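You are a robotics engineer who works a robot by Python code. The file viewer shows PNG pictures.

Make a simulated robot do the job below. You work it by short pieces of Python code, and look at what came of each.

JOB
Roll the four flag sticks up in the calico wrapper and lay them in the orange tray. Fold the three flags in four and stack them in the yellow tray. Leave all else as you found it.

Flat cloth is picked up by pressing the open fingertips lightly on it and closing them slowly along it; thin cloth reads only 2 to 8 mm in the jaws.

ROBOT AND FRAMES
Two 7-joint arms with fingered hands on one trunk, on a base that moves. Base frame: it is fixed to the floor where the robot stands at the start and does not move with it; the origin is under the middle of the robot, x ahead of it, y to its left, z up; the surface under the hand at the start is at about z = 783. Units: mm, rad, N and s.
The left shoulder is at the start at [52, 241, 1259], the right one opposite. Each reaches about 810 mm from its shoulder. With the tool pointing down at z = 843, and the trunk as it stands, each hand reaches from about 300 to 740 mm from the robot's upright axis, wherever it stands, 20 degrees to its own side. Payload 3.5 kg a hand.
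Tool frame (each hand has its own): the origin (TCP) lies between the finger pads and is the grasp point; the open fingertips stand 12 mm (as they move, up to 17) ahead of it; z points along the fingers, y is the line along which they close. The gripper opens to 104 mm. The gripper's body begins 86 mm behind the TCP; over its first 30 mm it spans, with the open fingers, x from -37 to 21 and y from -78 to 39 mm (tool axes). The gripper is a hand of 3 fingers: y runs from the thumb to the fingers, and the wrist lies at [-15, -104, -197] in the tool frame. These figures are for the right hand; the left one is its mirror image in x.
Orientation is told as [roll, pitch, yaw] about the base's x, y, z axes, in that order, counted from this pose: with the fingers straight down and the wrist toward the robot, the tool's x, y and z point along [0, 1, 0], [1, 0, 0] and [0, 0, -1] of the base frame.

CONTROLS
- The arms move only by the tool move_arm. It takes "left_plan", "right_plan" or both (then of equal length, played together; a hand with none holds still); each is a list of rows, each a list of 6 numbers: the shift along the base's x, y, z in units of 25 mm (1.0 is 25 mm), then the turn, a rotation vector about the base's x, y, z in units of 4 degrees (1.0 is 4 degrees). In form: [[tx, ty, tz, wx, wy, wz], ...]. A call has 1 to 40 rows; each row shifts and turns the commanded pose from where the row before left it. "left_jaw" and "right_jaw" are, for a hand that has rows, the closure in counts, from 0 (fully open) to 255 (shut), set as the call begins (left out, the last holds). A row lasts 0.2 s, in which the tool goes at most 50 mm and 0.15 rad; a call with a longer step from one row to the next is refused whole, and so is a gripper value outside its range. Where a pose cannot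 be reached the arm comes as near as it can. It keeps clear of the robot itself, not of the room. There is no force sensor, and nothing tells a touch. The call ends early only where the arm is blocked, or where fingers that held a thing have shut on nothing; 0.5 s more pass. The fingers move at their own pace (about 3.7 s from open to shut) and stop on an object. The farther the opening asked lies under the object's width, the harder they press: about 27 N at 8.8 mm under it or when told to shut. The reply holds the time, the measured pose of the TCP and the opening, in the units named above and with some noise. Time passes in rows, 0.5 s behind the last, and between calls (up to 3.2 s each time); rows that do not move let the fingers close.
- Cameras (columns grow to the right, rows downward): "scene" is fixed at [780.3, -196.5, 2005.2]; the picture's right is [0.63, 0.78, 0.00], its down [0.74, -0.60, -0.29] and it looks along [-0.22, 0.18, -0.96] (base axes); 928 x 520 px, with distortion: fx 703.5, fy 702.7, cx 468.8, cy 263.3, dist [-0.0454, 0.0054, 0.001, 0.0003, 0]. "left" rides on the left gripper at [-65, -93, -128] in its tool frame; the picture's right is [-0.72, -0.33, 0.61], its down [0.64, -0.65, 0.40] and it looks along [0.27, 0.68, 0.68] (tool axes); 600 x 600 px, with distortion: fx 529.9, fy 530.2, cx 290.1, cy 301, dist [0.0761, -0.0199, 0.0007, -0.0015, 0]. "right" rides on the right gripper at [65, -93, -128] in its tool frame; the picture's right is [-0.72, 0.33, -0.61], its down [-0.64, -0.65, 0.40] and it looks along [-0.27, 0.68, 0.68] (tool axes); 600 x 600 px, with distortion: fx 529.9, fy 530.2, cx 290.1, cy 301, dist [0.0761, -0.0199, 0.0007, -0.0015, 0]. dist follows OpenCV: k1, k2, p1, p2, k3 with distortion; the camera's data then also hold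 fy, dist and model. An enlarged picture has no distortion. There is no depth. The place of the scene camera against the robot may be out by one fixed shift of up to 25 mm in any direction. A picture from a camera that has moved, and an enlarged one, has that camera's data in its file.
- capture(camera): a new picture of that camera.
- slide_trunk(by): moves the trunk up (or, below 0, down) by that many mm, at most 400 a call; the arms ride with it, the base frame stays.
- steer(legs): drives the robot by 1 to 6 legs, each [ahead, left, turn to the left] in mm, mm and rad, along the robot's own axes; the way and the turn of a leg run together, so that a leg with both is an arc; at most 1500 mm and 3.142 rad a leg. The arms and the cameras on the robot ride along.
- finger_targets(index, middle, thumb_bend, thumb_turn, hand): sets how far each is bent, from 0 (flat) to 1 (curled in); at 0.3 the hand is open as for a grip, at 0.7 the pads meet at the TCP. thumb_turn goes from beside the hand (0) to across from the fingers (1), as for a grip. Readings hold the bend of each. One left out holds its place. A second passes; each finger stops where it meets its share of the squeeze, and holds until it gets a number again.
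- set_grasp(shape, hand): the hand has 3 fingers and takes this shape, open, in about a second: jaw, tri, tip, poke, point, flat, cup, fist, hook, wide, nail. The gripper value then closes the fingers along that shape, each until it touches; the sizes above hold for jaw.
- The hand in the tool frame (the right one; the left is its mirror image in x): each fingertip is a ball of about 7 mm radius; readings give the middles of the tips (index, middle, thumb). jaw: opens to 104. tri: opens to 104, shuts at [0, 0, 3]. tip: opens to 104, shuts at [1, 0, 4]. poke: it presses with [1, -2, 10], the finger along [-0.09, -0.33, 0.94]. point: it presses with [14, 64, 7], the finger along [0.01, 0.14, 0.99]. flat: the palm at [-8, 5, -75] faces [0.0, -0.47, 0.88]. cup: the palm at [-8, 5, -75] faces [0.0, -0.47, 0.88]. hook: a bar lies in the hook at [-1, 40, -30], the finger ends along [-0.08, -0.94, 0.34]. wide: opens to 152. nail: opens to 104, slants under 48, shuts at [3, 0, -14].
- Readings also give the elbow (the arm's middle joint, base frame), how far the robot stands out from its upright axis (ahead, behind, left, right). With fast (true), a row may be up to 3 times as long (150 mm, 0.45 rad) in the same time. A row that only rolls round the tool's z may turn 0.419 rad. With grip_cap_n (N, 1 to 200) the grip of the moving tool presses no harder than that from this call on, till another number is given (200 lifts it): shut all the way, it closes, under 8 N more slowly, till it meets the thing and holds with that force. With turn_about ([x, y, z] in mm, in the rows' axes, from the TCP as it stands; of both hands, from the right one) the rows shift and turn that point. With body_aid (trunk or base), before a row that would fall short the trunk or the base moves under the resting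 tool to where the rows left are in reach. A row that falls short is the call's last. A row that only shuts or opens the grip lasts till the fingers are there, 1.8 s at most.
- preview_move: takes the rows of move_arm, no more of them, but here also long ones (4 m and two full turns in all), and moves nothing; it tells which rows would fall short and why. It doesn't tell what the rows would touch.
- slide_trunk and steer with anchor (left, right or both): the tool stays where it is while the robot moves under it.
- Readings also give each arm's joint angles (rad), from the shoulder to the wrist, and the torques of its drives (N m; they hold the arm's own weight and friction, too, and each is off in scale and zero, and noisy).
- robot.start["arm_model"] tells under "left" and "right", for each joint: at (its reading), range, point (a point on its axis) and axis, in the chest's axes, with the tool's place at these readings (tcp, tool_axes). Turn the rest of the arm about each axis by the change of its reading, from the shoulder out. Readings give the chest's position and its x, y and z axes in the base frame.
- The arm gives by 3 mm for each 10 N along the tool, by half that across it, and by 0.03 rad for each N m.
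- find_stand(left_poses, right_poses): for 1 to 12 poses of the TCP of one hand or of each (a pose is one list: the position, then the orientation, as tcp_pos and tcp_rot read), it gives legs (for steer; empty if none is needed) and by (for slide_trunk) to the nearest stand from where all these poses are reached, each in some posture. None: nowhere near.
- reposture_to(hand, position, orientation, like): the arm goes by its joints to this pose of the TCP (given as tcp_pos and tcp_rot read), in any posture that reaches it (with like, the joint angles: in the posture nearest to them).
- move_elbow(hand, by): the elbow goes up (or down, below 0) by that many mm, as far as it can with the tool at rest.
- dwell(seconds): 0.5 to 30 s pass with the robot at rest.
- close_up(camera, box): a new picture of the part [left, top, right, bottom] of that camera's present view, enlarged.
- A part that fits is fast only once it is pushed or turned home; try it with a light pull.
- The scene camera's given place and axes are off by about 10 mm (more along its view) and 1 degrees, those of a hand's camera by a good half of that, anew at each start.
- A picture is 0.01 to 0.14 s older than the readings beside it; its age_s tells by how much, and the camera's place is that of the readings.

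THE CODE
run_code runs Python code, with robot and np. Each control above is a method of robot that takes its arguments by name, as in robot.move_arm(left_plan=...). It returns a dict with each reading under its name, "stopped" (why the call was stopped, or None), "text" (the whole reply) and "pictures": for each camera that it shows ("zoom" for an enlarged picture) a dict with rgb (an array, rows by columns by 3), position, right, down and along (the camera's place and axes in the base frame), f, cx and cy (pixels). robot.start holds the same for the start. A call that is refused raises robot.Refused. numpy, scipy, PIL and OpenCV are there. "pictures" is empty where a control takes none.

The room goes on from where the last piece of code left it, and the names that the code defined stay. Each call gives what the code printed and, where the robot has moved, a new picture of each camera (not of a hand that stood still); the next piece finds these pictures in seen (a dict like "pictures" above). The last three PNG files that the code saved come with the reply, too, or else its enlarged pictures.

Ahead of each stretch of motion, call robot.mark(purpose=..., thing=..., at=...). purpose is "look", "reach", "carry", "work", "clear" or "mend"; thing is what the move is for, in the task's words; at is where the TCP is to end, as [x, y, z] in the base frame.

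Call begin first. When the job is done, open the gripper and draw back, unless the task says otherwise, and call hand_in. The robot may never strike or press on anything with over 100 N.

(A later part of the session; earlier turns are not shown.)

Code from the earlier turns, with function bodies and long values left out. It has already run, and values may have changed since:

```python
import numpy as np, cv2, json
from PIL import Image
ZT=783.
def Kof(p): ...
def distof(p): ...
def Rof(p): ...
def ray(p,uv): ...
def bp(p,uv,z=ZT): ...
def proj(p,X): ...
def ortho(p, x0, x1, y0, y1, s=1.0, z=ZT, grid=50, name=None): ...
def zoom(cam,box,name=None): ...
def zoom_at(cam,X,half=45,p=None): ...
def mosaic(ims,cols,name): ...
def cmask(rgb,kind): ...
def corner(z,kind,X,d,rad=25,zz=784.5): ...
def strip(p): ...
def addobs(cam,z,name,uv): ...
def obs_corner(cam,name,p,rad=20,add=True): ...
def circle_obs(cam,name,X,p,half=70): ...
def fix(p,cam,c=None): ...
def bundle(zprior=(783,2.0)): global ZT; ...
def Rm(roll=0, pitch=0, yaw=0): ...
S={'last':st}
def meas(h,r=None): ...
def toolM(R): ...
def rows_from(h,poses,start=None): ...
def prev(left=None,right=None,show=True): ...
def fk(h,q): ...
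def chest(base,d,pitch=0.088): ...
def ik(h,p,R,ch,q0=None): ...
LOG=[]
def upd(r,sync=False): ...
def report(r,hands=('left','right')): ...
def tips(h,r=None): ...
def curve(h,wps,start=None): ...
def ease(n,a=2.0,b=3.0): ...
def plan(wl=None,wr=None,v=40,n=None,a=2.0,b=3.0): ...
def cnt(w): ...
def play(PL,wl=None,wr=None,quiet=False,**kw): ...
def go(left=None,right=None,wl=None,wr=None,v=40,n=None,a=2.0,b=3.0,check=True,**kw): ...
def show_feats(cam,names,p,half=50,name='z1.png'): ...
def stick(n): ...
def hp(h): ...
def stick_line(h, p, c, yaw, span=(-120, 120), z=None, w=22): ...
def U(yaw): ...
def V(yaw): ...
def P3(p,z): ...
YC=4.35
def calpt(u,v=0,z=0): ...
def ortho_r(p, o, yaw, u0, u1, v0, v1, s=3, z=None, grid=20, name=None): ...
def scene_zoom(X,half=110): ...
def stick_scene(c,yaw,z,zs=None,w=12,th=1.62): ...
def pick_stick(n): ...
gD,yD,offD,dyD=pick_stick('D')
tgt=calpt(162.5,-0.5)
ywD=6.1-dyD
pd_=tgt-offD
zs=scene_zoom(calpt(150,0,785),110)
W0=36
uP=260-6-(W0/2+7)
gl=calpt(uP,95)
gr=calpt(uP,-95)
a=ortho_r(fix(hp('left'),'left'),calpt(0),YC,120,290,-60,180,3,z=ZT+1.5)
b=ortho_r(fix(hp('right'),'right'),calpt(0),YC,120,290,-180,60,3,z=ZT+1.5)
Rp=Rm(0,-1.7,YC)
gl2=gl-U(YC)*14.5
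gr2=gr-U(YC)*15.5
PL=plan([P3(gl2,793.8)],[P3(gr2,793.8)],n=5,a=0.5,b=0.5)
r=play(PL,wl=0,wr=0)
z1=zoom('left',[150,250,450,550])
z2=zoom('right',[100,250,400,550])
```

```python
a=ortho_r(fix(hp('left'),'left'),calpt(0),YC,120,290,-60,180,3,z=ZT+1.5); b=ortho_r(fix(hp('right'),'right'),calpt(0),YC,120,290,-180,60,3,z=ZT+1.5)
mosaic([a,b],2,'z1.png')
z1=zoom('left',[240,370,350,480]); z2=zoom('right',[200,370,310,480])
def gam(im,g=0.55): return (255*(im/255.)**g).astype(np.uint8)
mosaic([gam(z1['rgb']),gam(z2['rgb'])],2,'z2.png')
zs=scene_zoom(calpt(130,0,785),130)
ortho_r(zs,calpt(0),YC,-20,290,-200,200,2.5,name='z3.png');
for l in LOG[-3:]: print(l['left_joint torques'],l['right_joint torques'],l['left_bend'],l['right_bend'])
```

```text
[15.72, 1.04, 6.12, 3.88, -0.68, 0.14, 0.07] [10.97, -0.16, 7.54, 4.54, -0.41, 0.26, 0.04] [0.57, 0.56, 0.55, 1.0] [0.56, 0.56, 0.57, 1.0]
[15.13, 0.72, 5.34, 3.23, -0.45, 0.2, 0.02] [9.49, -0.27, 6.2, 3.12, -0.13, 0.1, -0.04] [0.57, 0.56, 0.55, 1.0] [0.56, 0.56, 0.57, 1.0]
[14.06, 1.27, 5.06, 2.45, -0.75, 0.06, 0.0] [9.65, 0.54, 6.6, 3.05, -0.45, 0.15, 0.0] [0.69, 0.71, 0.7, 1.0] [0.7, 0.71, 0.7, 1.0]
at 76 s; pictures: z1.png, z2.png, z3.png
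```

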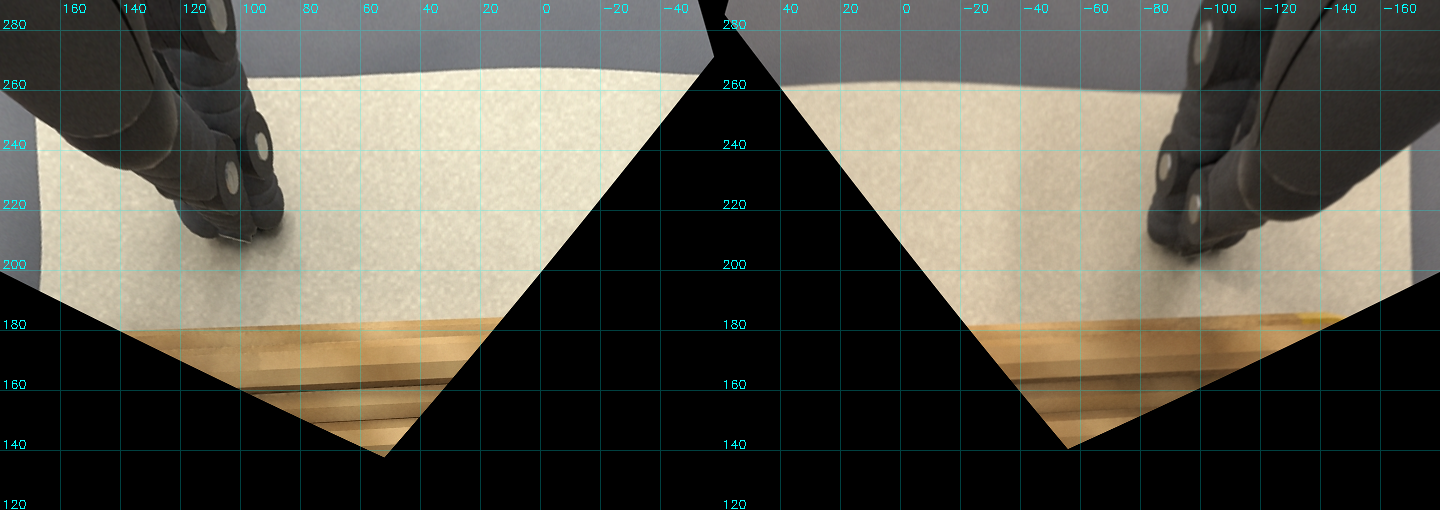

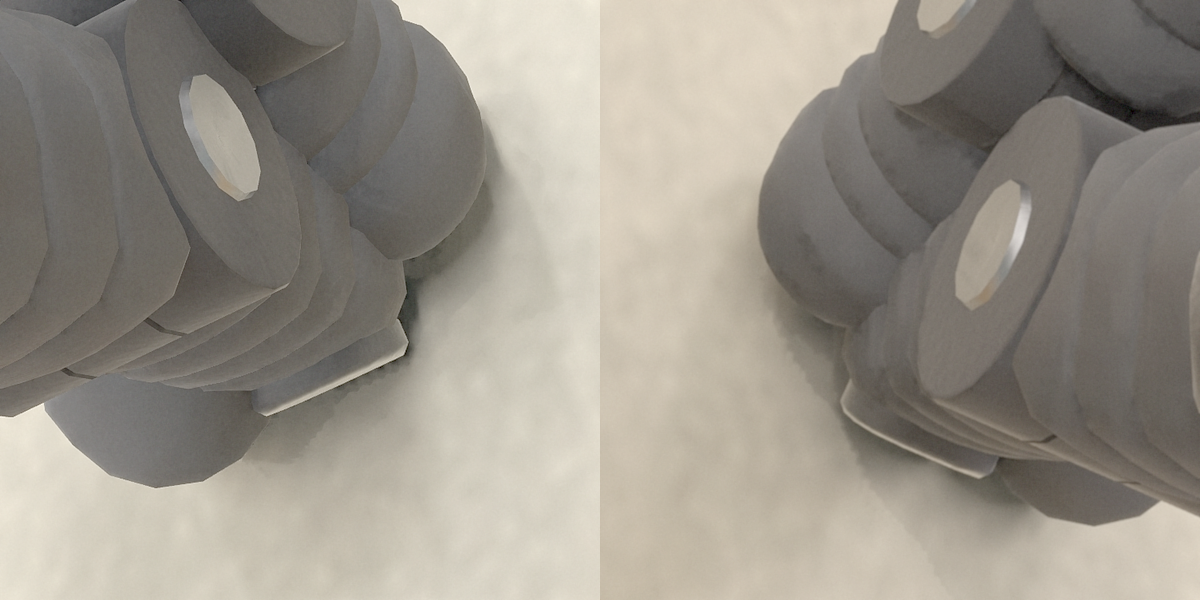

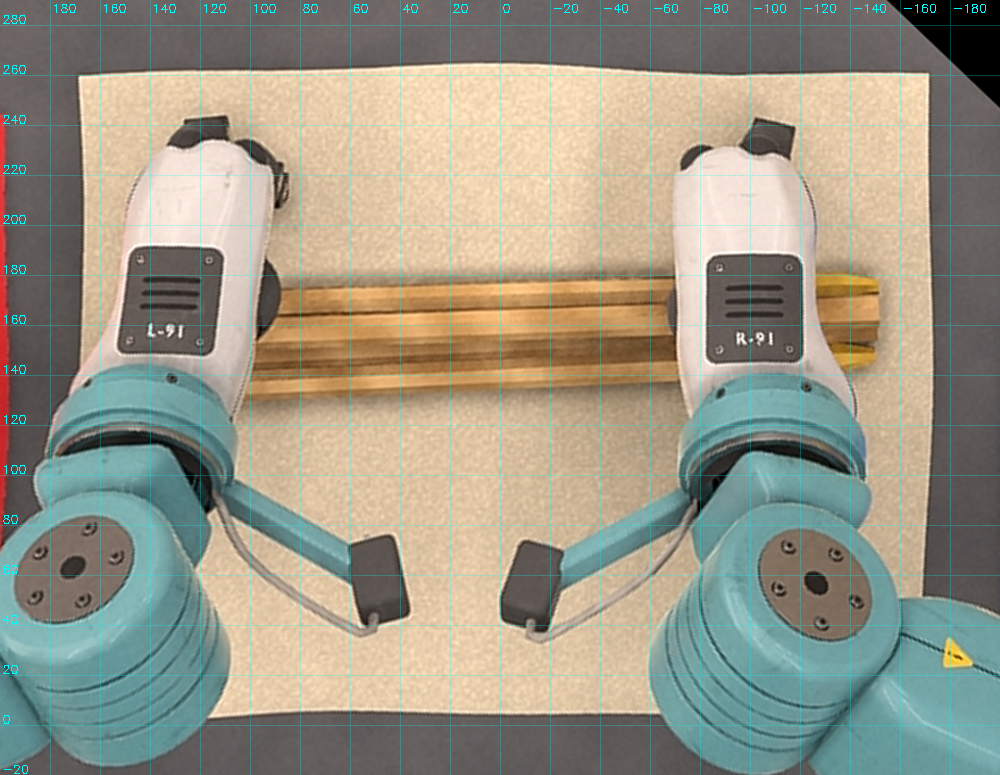

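```python
def tool_cam(h):
    p=fix(hp(h),h); P,R=meas(h); M=toolM(R)
    q=strip(p); q['position']=M.T@(p['position']-P)
    for k in('right','down','along'): q[k]=M.T@p[k]
    return q
TC={h:tool_cam(h) for h in('left','right')}
def onx(h,uv,x,q=None):
    q=q or TC[h]; d=ray(q,uv)[0]; o=q['position']; return (o+d*(x-o[0])/d[0]).round(1)
for nm,uv,x in [('w104 PIP',(349,250),15),('w104 DIP',(313,272),14),('w104 thumb IP',(202,565),9),('w35 PIP',(340,260),15),('w35 DIP',(290,309),14),('w35 thumb IP',(236,491),9),('w26 DIP',(288,314),14),('w26 thumb',(240,481),9),('w0 PIP',(321,311),15),('w0 DIP',(266,366),14),('w0 thumb IP',(268,420),9)]:
    print(nm,onx('right',uv,x))
for nm,t in [('w104 idx',[5.9,58.1,2.8]),('w0 idx',[6.1,0.9,3.3]),('w0 th',[-0.6,-7.7,5.5])]: print(nm,proj(TC['right'],t))
# nail corners of the thumb, shut (right camera enlarged picture)
P,R=meas('right'); M=toolM(R); q=strip(fix(z2,'right')); q['position']=M.T@(q['position']-P)
for k in('right','down','along'): q[k]=M.T@fix(z2,'right')[k]
for x in (4,5,6): print(x,onx('right',(243,408),x-0.6,q),onx('right',(380,477),-x-0.6,q))
im=gam(z2['rgb']).copy()
for t in S['last']['right_fingertips']:
    u,v=proj(q,t)[0]; cv2.circle(im,(int(u),int(v)),int(7*q['f']/np.linalg.norm(np.array(t)-q['position'])),(255,0,0),1)
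Image.fromarray(im).save('z1.png')
```

```text
w104 PIP [ 15.   48.6 -31.5]
w104 DIP [14.  53.5 -9.5]
w104 thumb IP [  9.  -52.  -12.8]
w35 PIP [ 15.   45.5 -28.2]
w35 DIP [14.  35.4 -5.2]
w35 thumb IP [  9.  -33.8 -13.7]
w26 DIP [14.  32.6 -5.6]
w26 thumb [  9.  -31.  -13.5]
w0 PIP [ 15.   18.7 -30.1]
w0 DIP [14.  7. -8.]
w0 thumb IP [  9.  -12.1 -14.3]
w104 idx [[310.72182996 292.06143959]]
w0 idx [[256.5213495  406.48657573]]
w0 th [[258.02810657 442.63386682]]
4 [  3.4 -11.2   5.4] [ -4.6 -11.4   2.1]
5 [  4.4 -12.5   3.3] [ -5.6 -10.2   4. ]
6 [  5.4 -13.7   1.1] [-6.6 -9.1  5.8]
at 78 s; pictures: z1.png
```

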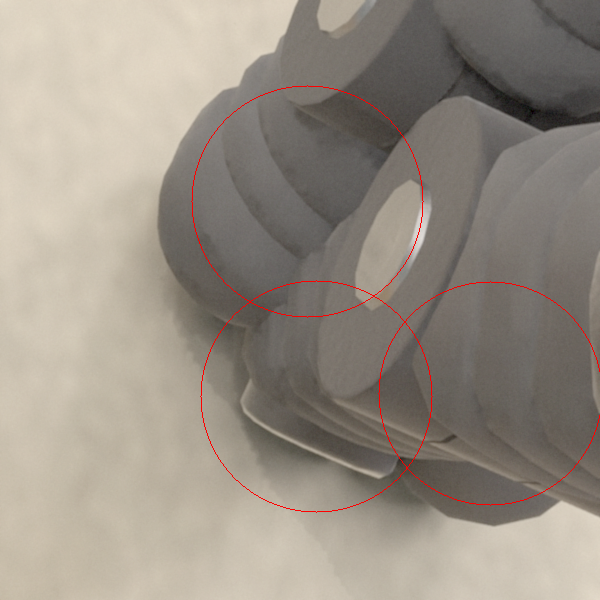

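```python
robot.mark(purpose='mend',thing='calico wrapper',at=[float(gl[0]),float(gl[1]),794])
W1=44; Rp=Rm(0,-0.3,YC)
gl=calpt(261+8-(W1/2+7),95); gr=calpt(259.5+8-(W1/2+7),-95)
r=go(left=[(P3(calpt(222,95),802),Rp),(P3(gl,801),Rp)],right=[(P3(calpt(221,-95),802),Rp),(P3(gr,801),Rp)],n=7,wl=W1,wr=W1,a=1,b=2)
r=go(left=[P3(gl,793.3)],right=[P3(gr,793.3)],n=2,a=1,b=1)
print(r['left_fingertips'],r['right_fingertips'])
z1=zoom('left',[150,250,450,550]); z2=zoom('right',[100,250,400,550]); mosaic([z1['rgb'],z2['rgb']],2,'z1.png')
```

```text
left t=79.8 [586.2 -23.7 802.2] rpy [-0.  -0.2  4.3] err [-0.2  0.1  1.2] w 41.6 tips [[615.4, -28.0, 798.0], [614.0, -10.9, 798.7], [556.3, -27.2, 798.7]] elbow [351.0, 232.0, 1004.0]
right t=79.8 [ 598.9 -212.5  801.2] rpy [-0.1 -0.6  4.4] err [-0.4  0.9  0.2] w 44.4 tips [[627.0, -204.7, 797.0], [628.6, -221.5, 798.8], [568.8, -214.8, 798.4]] elbow [357.0, -479.0, 985.0]
left t=80.5 [586.7 -23.7 795.5] rpy [-0.1 -0.4  4.3] err [0.3 0.1 2.2] w 41.6 tips [[615.9, -28.0, 791.4], [614.5, -10.9, 792.1], [556.8, -27.2, 791.9]] elbow [350.0, 231.0, 1001.0]
right t=80.5 [ 599.5 -212.6  794.6] rpy [-0.  -0.7  4.4] err [0.2 0.8 1.3] w 44.6 tips [[627.6, -204.8, 790.4], [629.2, -221.6, 792.2], [569.4, -214.9, 791.7]] elbow [355.0, -479.0, 983.0]
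[[-6.5, 28.8, 4.3], [10.7, 28.7, 3.6], [-1.2, -30.1, 3.4]] [[5.6, 28.6, 4.5], [-11.3, 28.9, 2.7], [0.0, -30.2, 2.5]]
at 80 s; pictures: scene, right, left, z1.png
```

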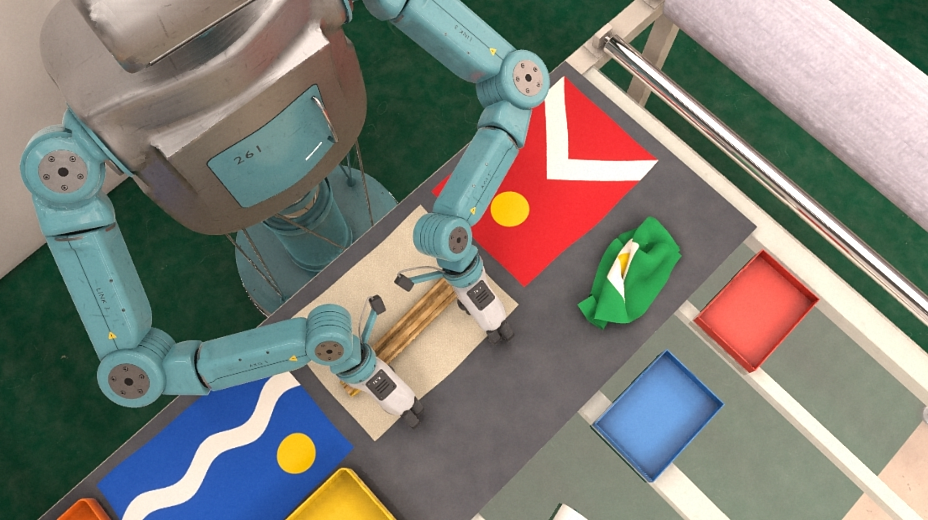

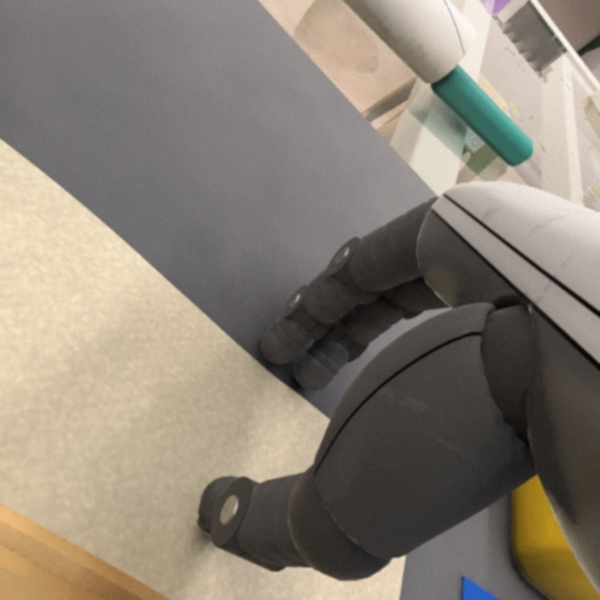

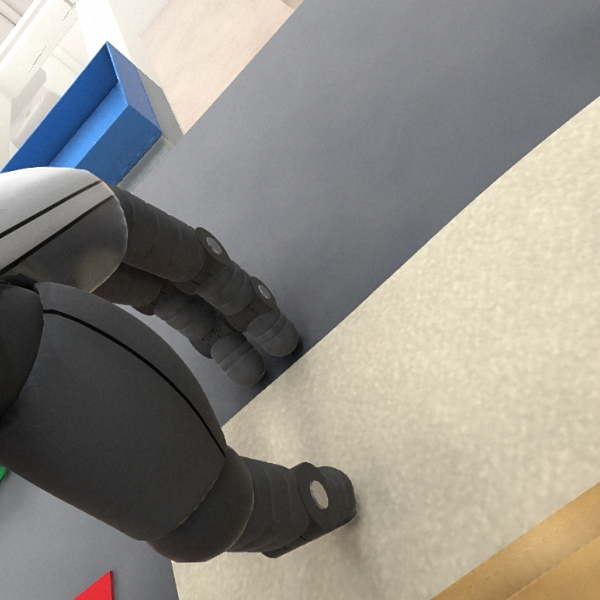

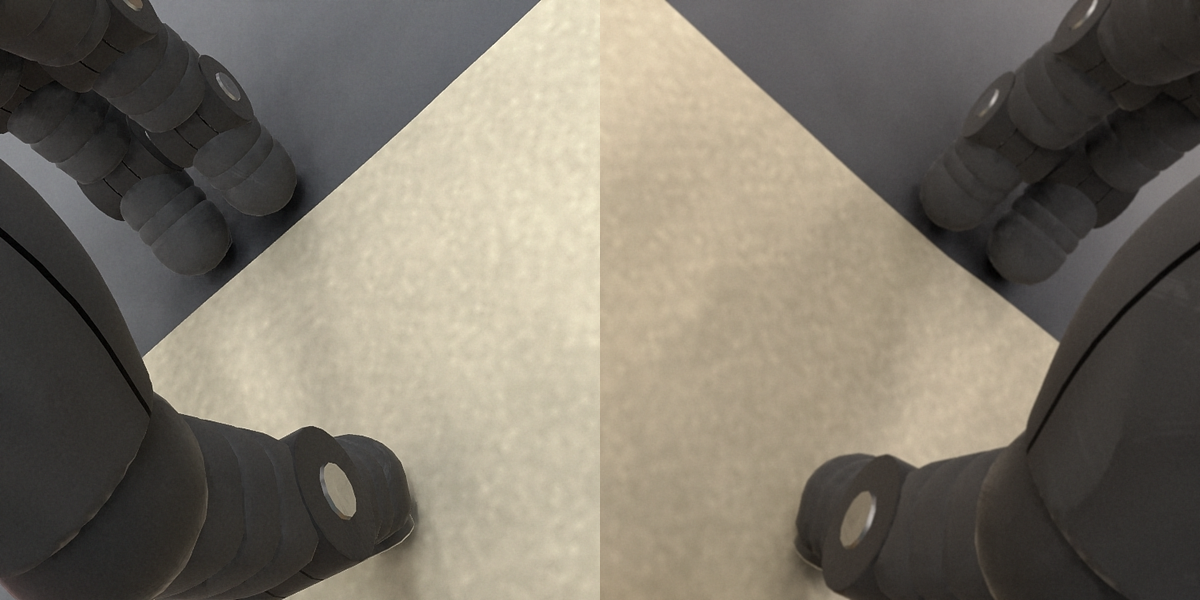

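```python
Rp=Rm(0,1.5,YC)
gl2=gl-U(YC)*20; gr2=gr-U(YC)*20
PL={'left':[(P3(gl+(gl2-gl)*t,793.0),Rp) for t in np.r_[np.arange(1,8)/7,1,1]],'right':[(P3(gr+(gr2-gr)*t,793.2),Rp) for t in np.r_[np.arange(1,8)/7,1,1]]}
r=play(PL,wl=0,wr=0)
print(r['left_fingertips'],r['right_fingertips'])
def both_zoom(name='z1.png',g=0.8):
    z1=zoom('left',[150,250,450,550]); z2=zoom('right',[100,250,400,550]); mosaic([gam(z1['rgb'],g),gam(z2['rgb'],g)],2,name)
both_zoom()
```

```text
left t=82.7 [566.5 -25.9 795.8] rpy [-0.2  1.3  4.1] err [ 0.  -0.6  2.8] w 0.0 tips [[570.8, -32.4, 792.4], [566.7, -13.7, 791.3], [560.3, -26.2, 792.0]] elbow [345.0, 235.0, 998.0]
right t=82.7 [ 579.2 -213.9  795. ] rpy [0.2 1.4 4.4] err [-0.2  1.   1.8] w 0.0 tips [[581.2, -206.9, 791.5], [582.0, -224.7, 790.7], [572.0, -215.0, 792.0]] elbow [350.0, -484.0, 980.0]
[[-6.8, 3.9, 3.3], [12.2, 1.2, 4.4], [0.2, -6.1, 3.9]] [[6.8, 2.6, 3.5], [-11.0, 2.1, 4.2], [-0.6, -7.2, 3.2]]
at 83 s; pictures: scene, right, left, z1.png
```

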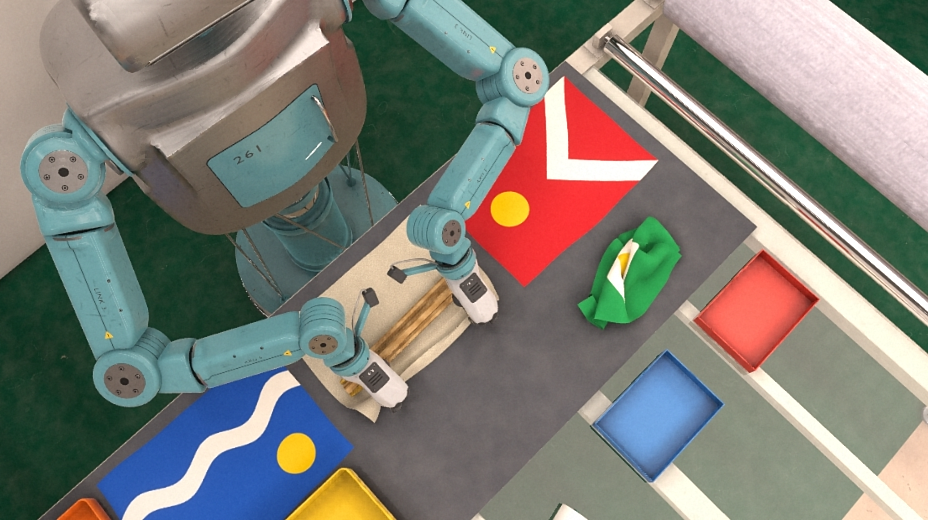

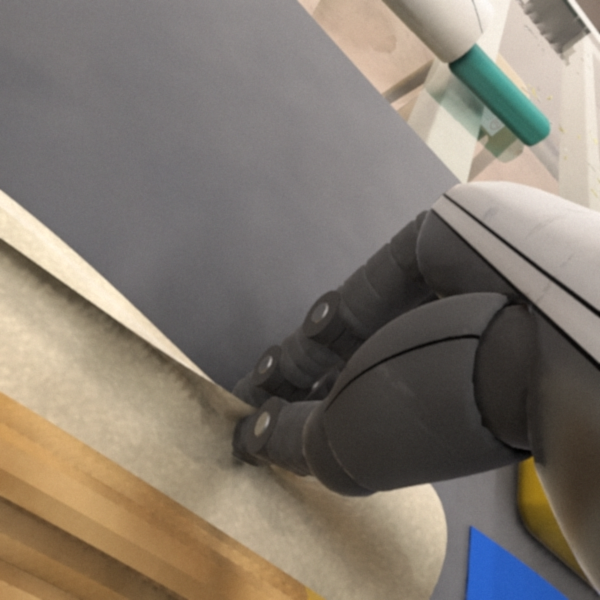

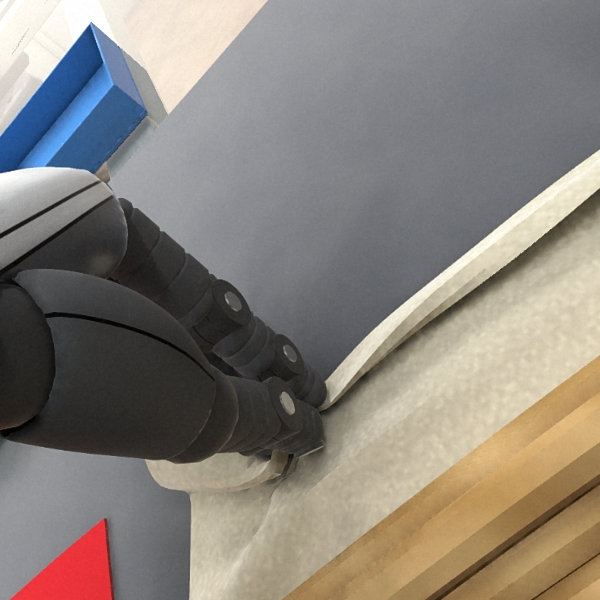

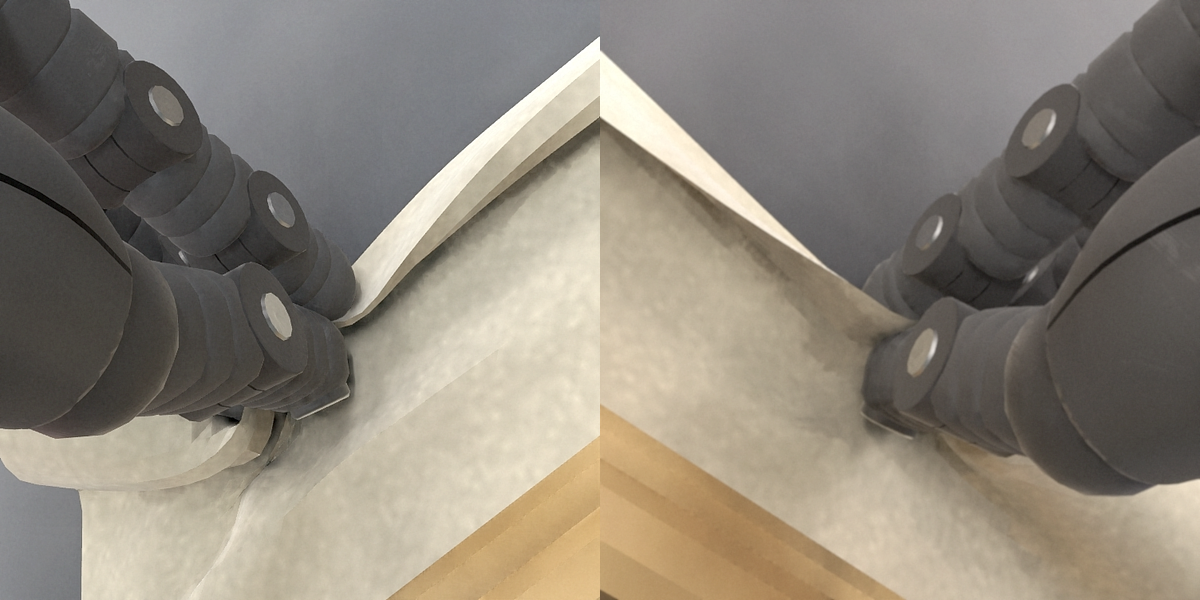

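```python
zs=scene_zoom(calpt(130,0,785),130)
a=ortho_r(zs,calpt(0),YC,100,290,-200,200,3)
robot.mark(purpose='work',thing='calico wrapper',at=calpt(150,0,822).tolist())
r=go(left=[(calpt(203,95,822),Rm(0,-5,YC))],right=[(calpt(203,-95,822),Rm(0,-5,YC))],v=9,a=2,b=1)
print(r['left_fingertips'],r['right_fingertips'])
zs=scene_zoom(calpt(130,0,785),130)
b=ortho_r(zs,calpt(0),YC,100,290,-200,200,3); mosaic([a,b],1,'z2.png')
both_zoom()
```

```text
left t=85.2 [549.3 -26.7 822.4] rpy [-0.2 -4.7  4.5] err [-0.2 -0.1  0.4] w 0.0 tips [[554.5, -33.5, 817.2], [549.9, -14.4, 818.1], [544.7, -26.2, 818.2]] elbow [338.0, 244.0, 996.0]
right t=85.2 [ 563.8 -215.7  821.7] rpy [-0.1 -5.   4.5] err [-0.1  0.4 -0.3] w 0.0 tips [[566.2, -208.7, 818.4], [565.7, -224.2, 817.9], [556.9, -214.7, 816.7]] elbow [342.0, -499.0, 982.0]
[[-7.2, 4.2, 5.6], [12.2, 1.2, 4.4], [0.9, -4.9, 3.8]] [[6.8, 2.6, 3.5], [-8.6, 0.9, 3.9], [1.5, -7.2, 4.4]]
at 85 s; pictures: scene, right, left, z2.png, z1.png
```

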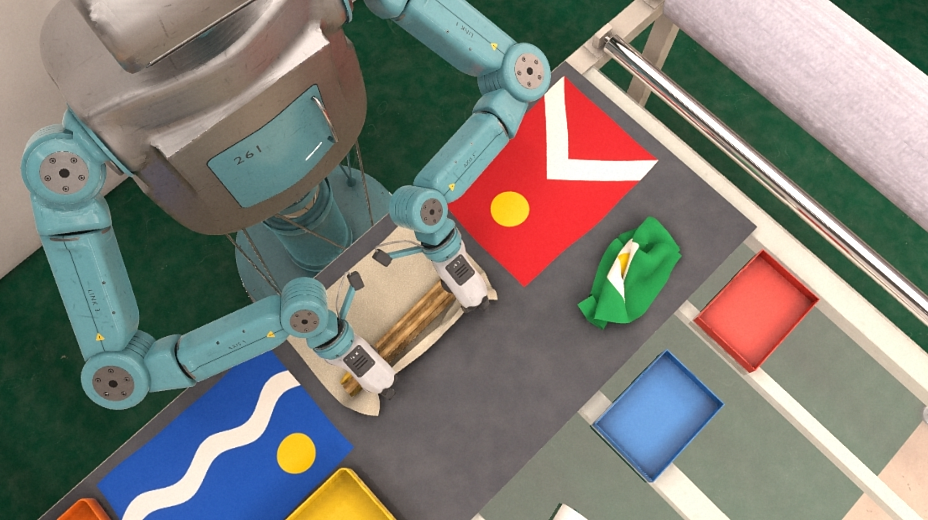

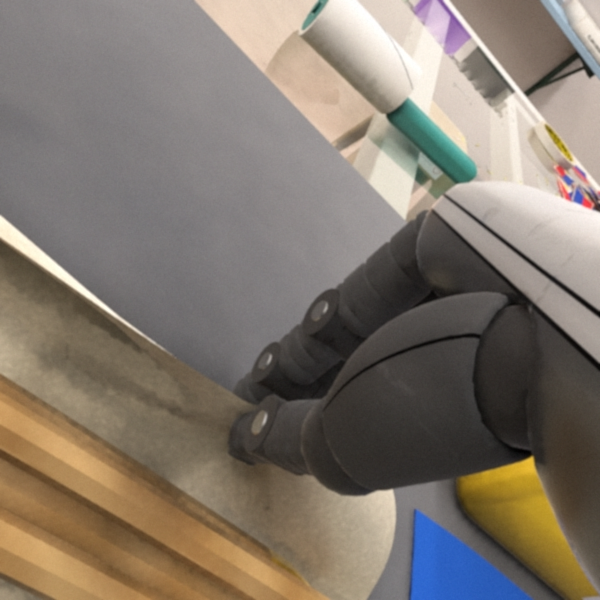

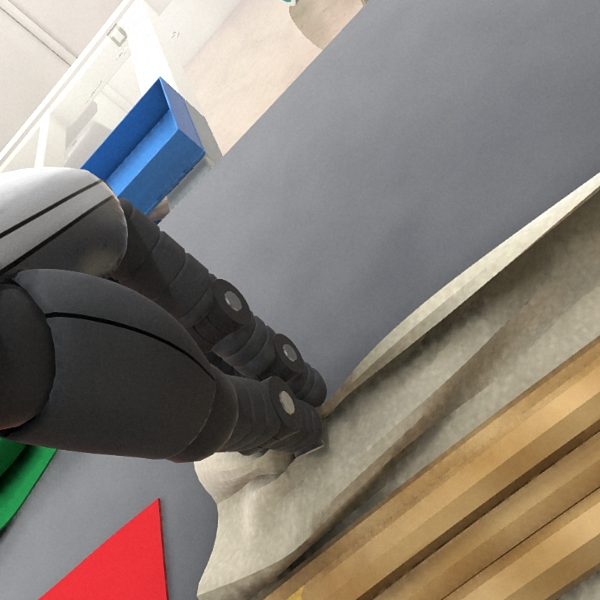

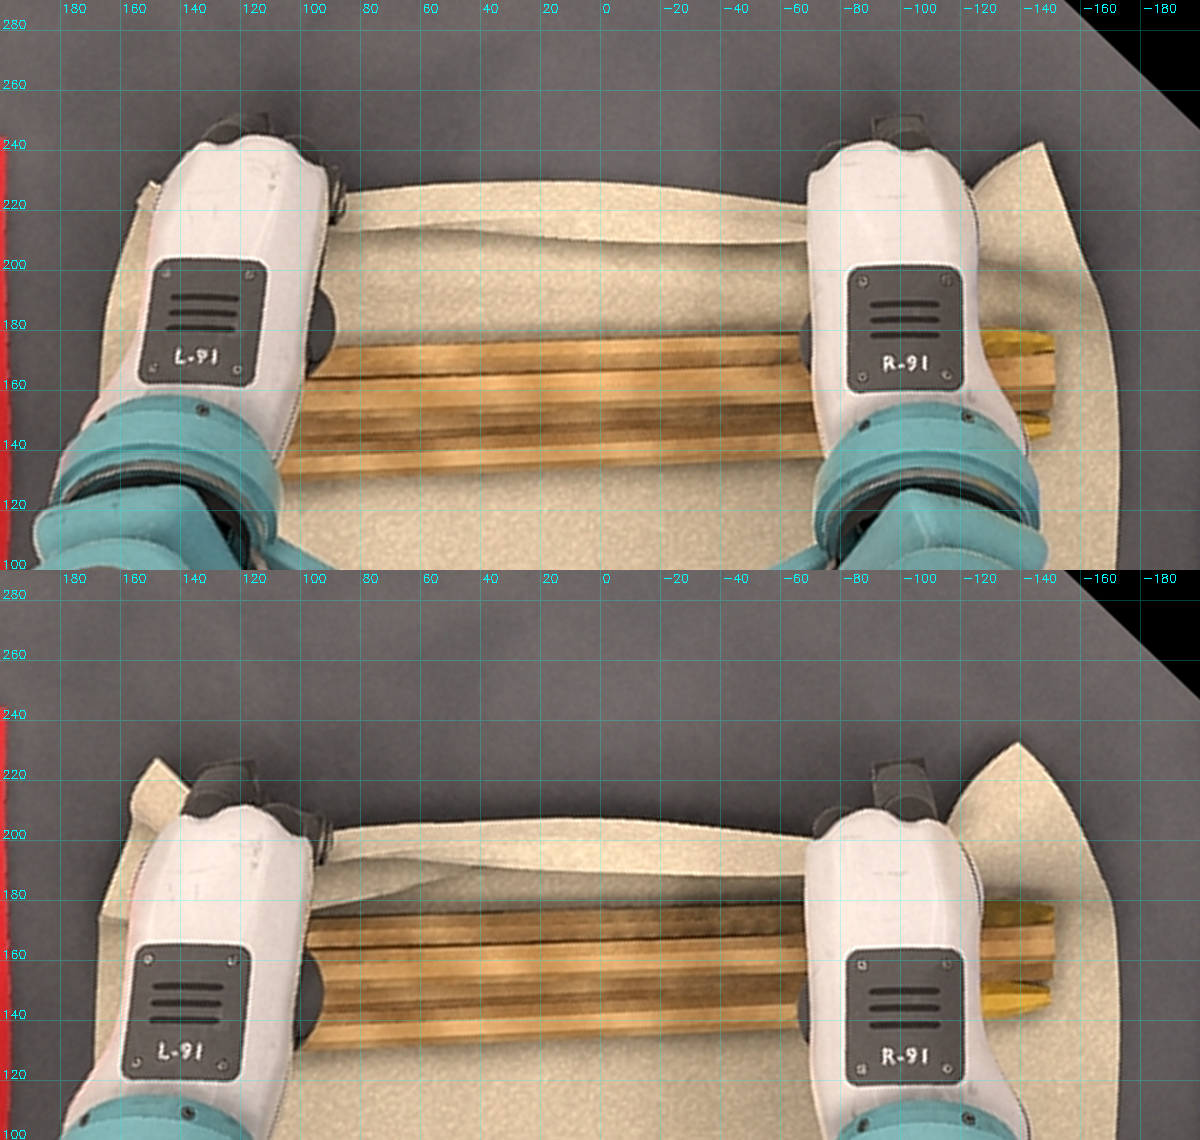

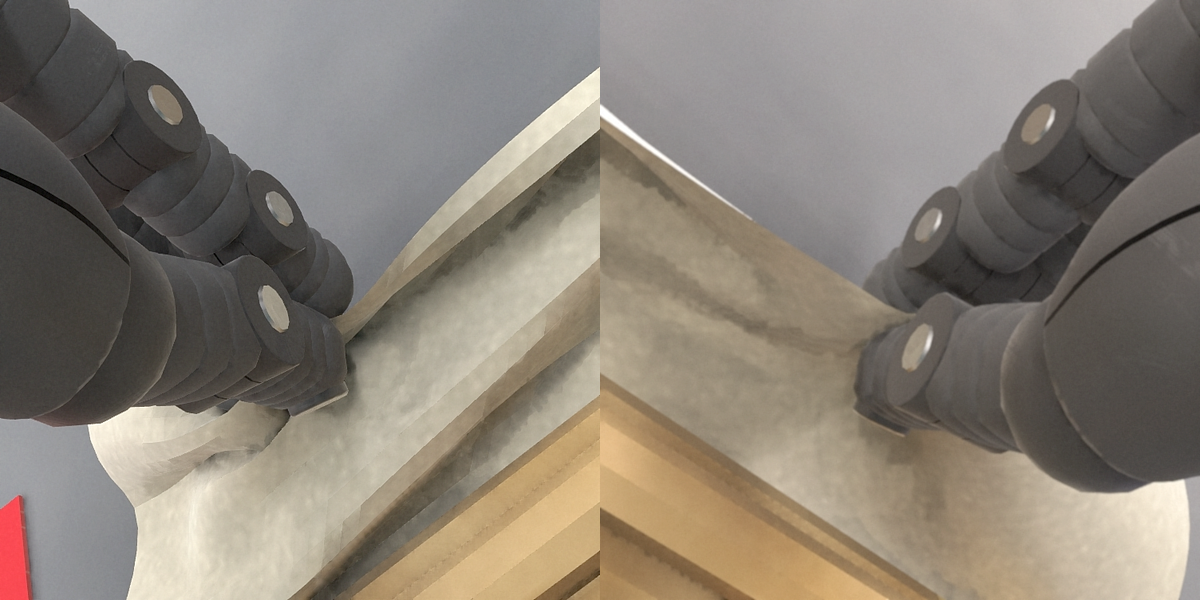

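```python
def two(wps,vl=95,vr=-95,dl=0,dr=0):
    return [(calpt(u+dl,vl,z),Rm(0,-th,YC)) for u,z,th in wps],[(calpt(u+dr,vr,z),Rm(0,-th,YC)) for u,z,th in wps]
L,Rr=two([(185,832,12),(163,831,22),(144,819,30)],96,-96,-3,2)
r=go(left=L,right=Rr,v=16,a=1.5,b=2)
zs=scene_zoom(calpt(130,0,785),130)
ortho_r(zs,calpt(0),YC,60,260,-200,200,3,z=800,name='z2.png')
both_zoom()
```

```text
left t=87.9 [487.3 -30.5 819.5] rpy [  0.  -30.1   4.2] err [-0.3 -0.2  0.5] w 0.0 tips [[494.2, -37.2, 816.8], [488.6, -18.3, 816.0], [484.9, -29.8, 813.8]] elbow [294.0, 250.0, 959.0]
right t=87.9 [ 507.8 -220.8  819. ] rpy [ -0.  -30.2   4.5] err [0.6 0.6 0. ] w 0.0 tips [[511.3, -213.7, 817.3], [510.5, -230.0, 816.9], [503.7, -219.6, 811.6]] elbow [278.0, -527.0, 950.0]
at 88 s; pictures: scene, right, left, z2.png, z1.png
```

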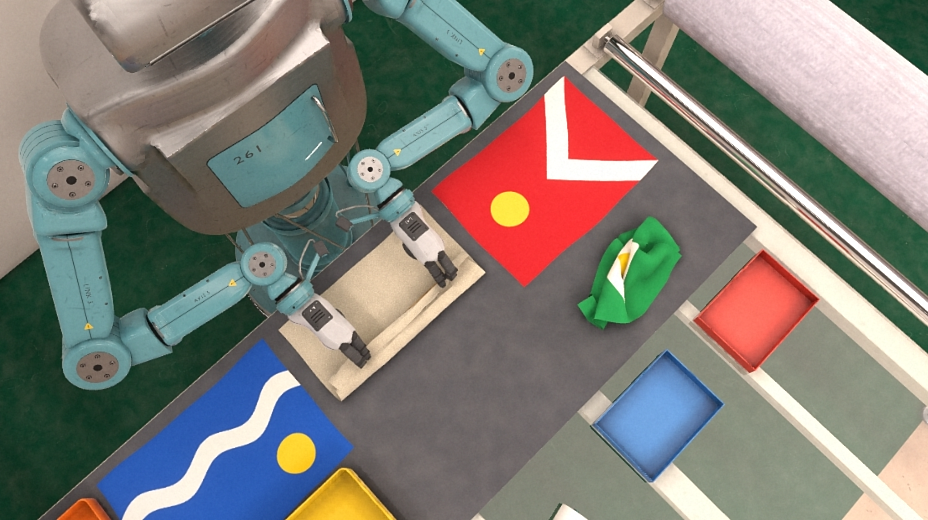

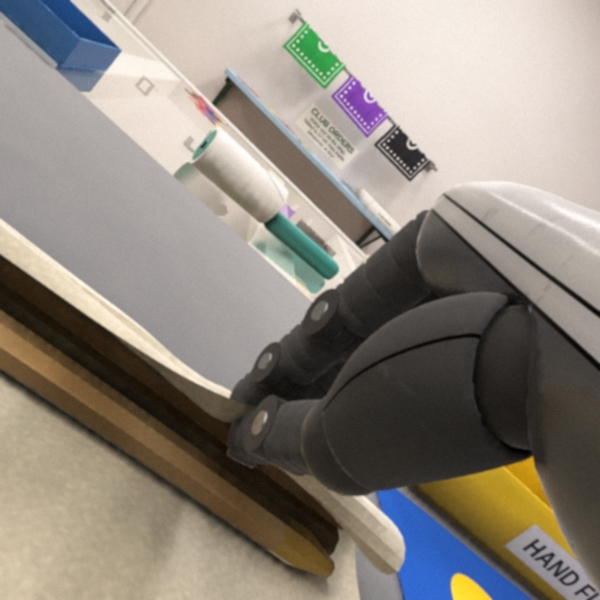

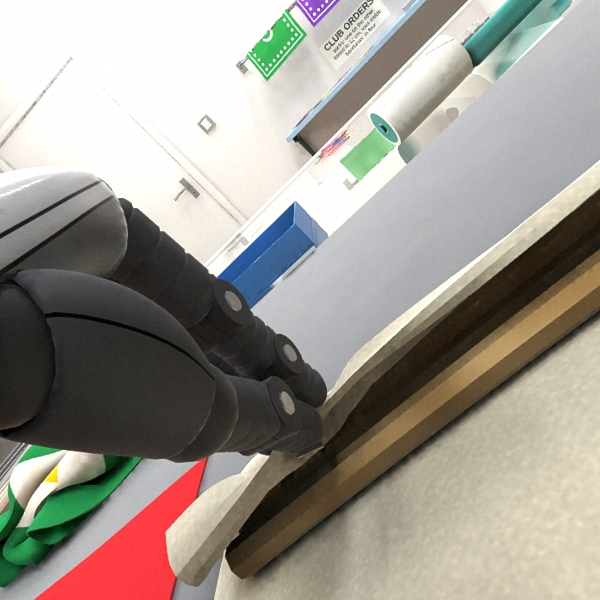

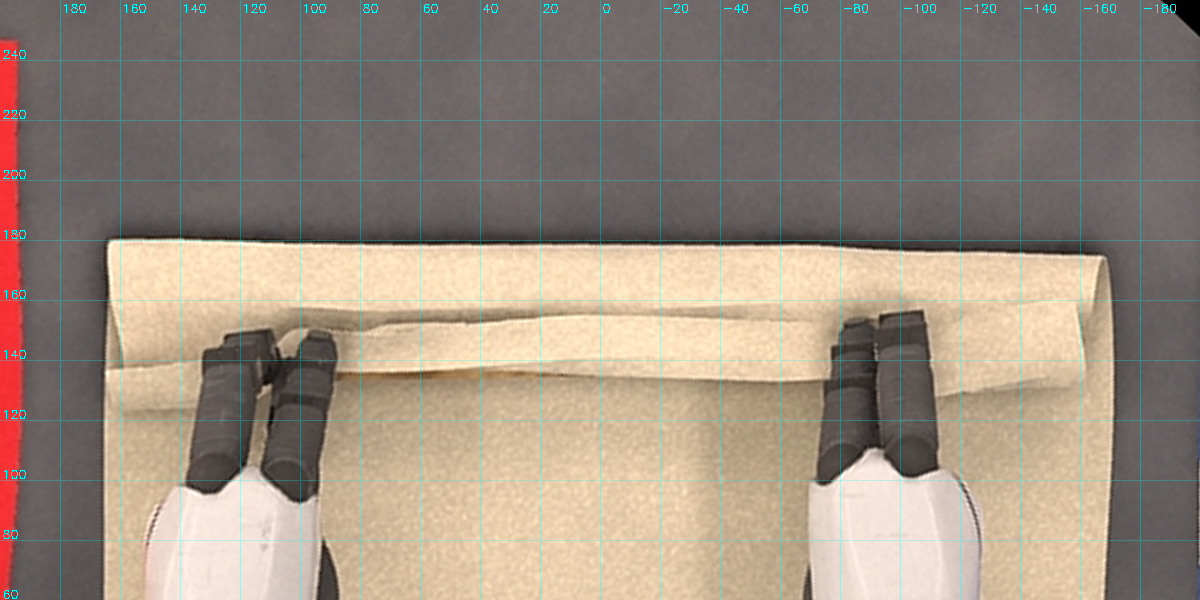

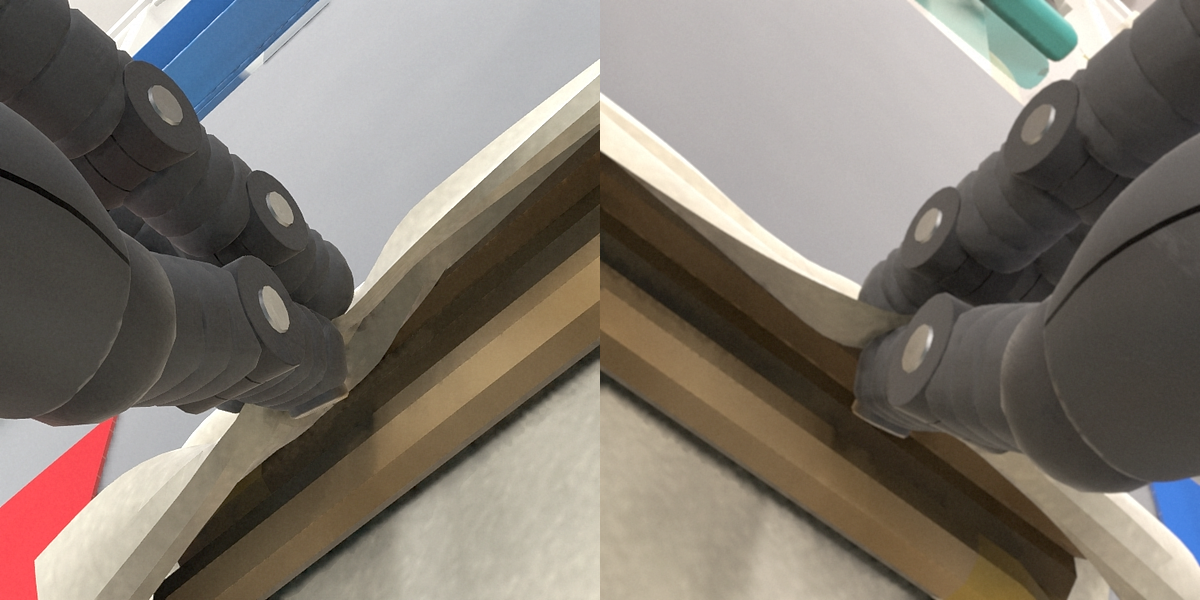

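```python
z1=zoom('left',[305,0,405,100]); z2=zoom('right',[290,85,390,185])
a=np.array(Image.fromarray(z1['rgb']).rotate(-40,resample=Image.BICUBIC)); b=np.array(Image.fromarray(z2['rgb']).rotate(48,resample=Image.BICUBIC))
mosaic([a,b],2,'z1.png')
a=ortho_r(fix(hp('left'),'left'),calpt(0),YC,80,200,-40,200,3,z=ZT+7.5); b=ortho_r(fix(hp('right'),'right'),calpt(0),YC,80,200,-200,40,3,z=ZT+7.5)
mosaic([gam(a,.7),gam(b,.7)],2,'z2.png')
zs=scene_zoom(calpt(130,0,785),130)
ortho_r(zs,calpt(0),YC,-50,220,-200,200,2.5,name='z3.png');
```

```text
at 88 s; pictures: z1.png, z2.png, z3.png
```

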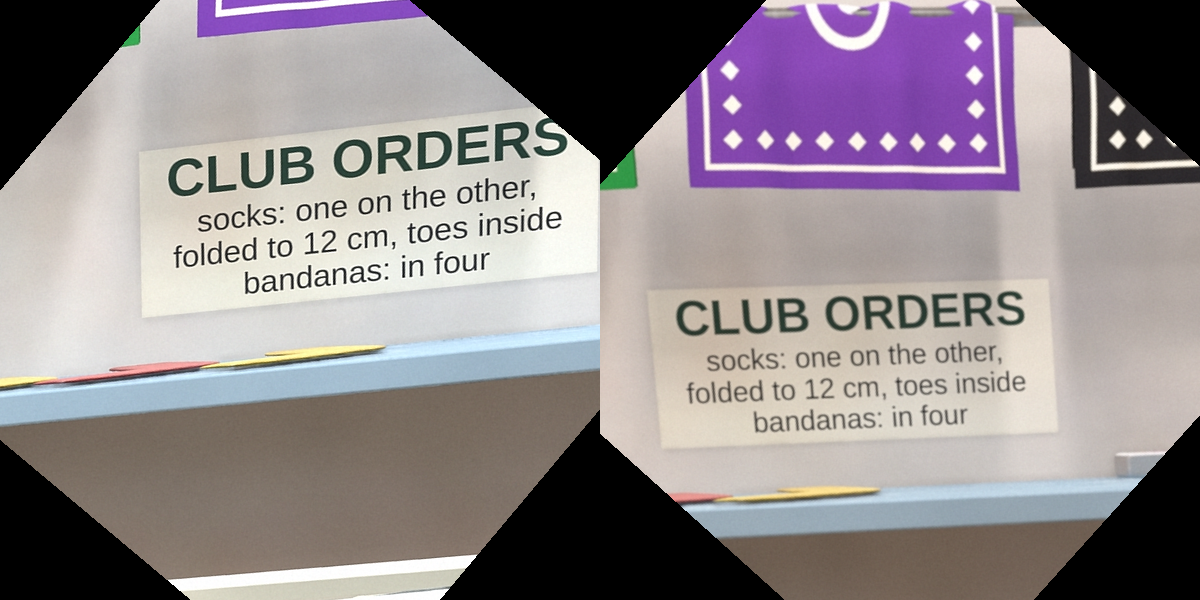

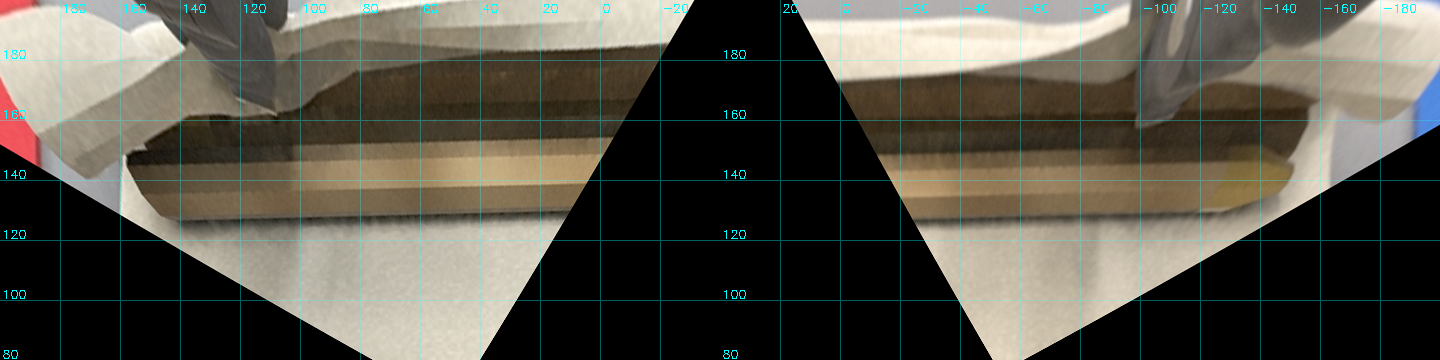

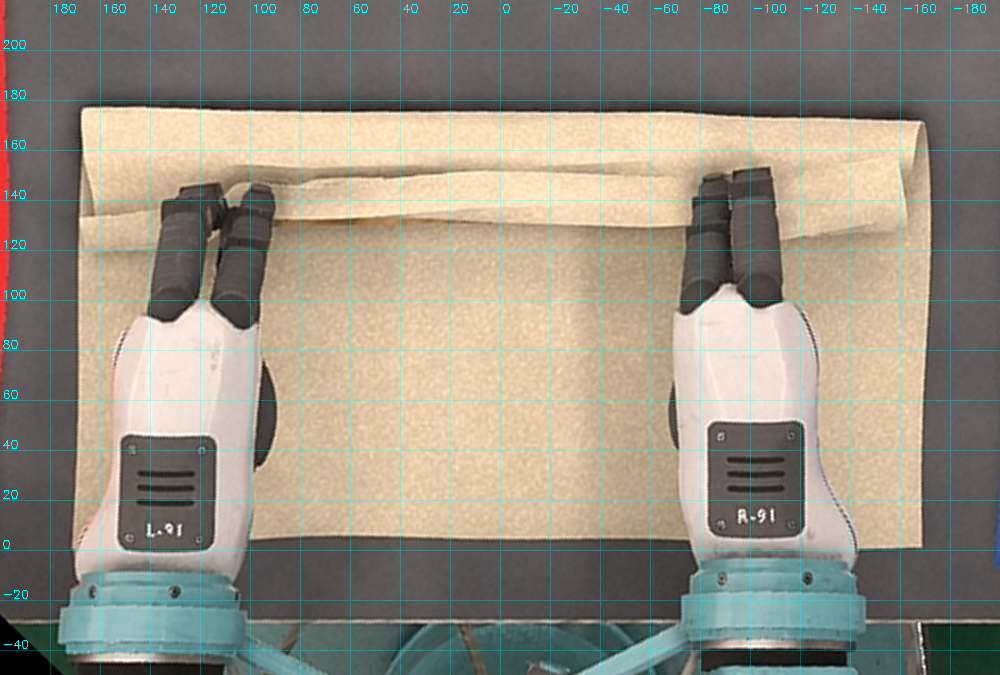

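```python
robot.mark(purpose='clear',thing='calico wrapper',at=calpt(100,0,820).tolist())
L,Rr=two([(141,819,30)],96,-96,-3,2)
r=go(left=L,right=Rr,n=3,a=1,b=1,wl=26,wr=26)
uN=3.5-8+(W1/2+7)
robot.mark(purpose='reach',thing='calico wrapper',at=calpt(uN,0,795).tolist())
L,Rr=two([(112,818,27),(70,819,14),(uN,806,1.5)],95,-95)
r=go(left=L,right=Rr,v=20,a=3,b=3,wl=W1,wr=W1)
zs=scene_zoom(calpt(130,0,785),130)
ortho_r(zs,calpt(0),YC,-40,220,-200,200,3,z=795,name='z2.png')
a=ortho_r(fix(hp('left'),'left'),calpt(0),YC,-40,200,-40,200,3,z=ZT+1.5); b=ortho_r(fix(hp('right'),'right'),calpt(0),YC,-40,200,-200,40,3,z=ZT+1.5)
mosaic([a,b],2,'z1.png')
```

```text
left t=89.6 [484.4 -30.1 819.2] rpy [  0.1 -30.    4.2] err [-0.3  0.4  0.2] w 27.2 tips [[504.1, -35.5, 825.3], [503.0, -18.1, 825.7], [467.5, -31.5, 806.3]] elbow [296.0, 250.0, 960.0]
right t=89.6 [ 504.3 -221.2  818.6] rpy [ -0.  -30.1   4.5] err [ 0.1  0.4 -0.4] w 27.2 tips [[522.8, -213.5, 825.5], [524.1, -230.4, 825.0], [487.3, -222.5, 804.6]] elbow [277.0, -528.0, 949.0]
left hand would fall short: row 6, 7, 8, 9, 10, 11 (row 6: the arm would meet the robot's body; short by 6.0 mm and 0.035 rad; the last pose is in reach with the trunk moved by 50.0 mm; with body_aid the robot looks for a place from which the rows are in reach)
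left fingertips at the last pose, as now bent (base frame): [[392.0, -45.0, 803.0], [391.0, -28.0, 803.0], [350.0, -42.0, 803.0]]
right fingertips at the last pose, as now bent (base frame): [[406.0, -222.0, 802.0], [407.0, -239.0, 802.0], [364.0, -231.0, 802.0]]
Traceback (most recent call last):
  File "code39", line 8, in <module>
    r=go(left=L,right=Rr,v=20,a=3,b=3,wl=W1,wr=W1)
  File "code9", line 63, in go
    if any('short' in k for k in r): print(r['text']); raise RuntimeError('preview short')
                                                       ^^^^^^^^^^^^^^^^^^^^^^^^^^^^^^^^^^^
RuntimeError: preview short
at 90 s; pictures: scene, right, left
```

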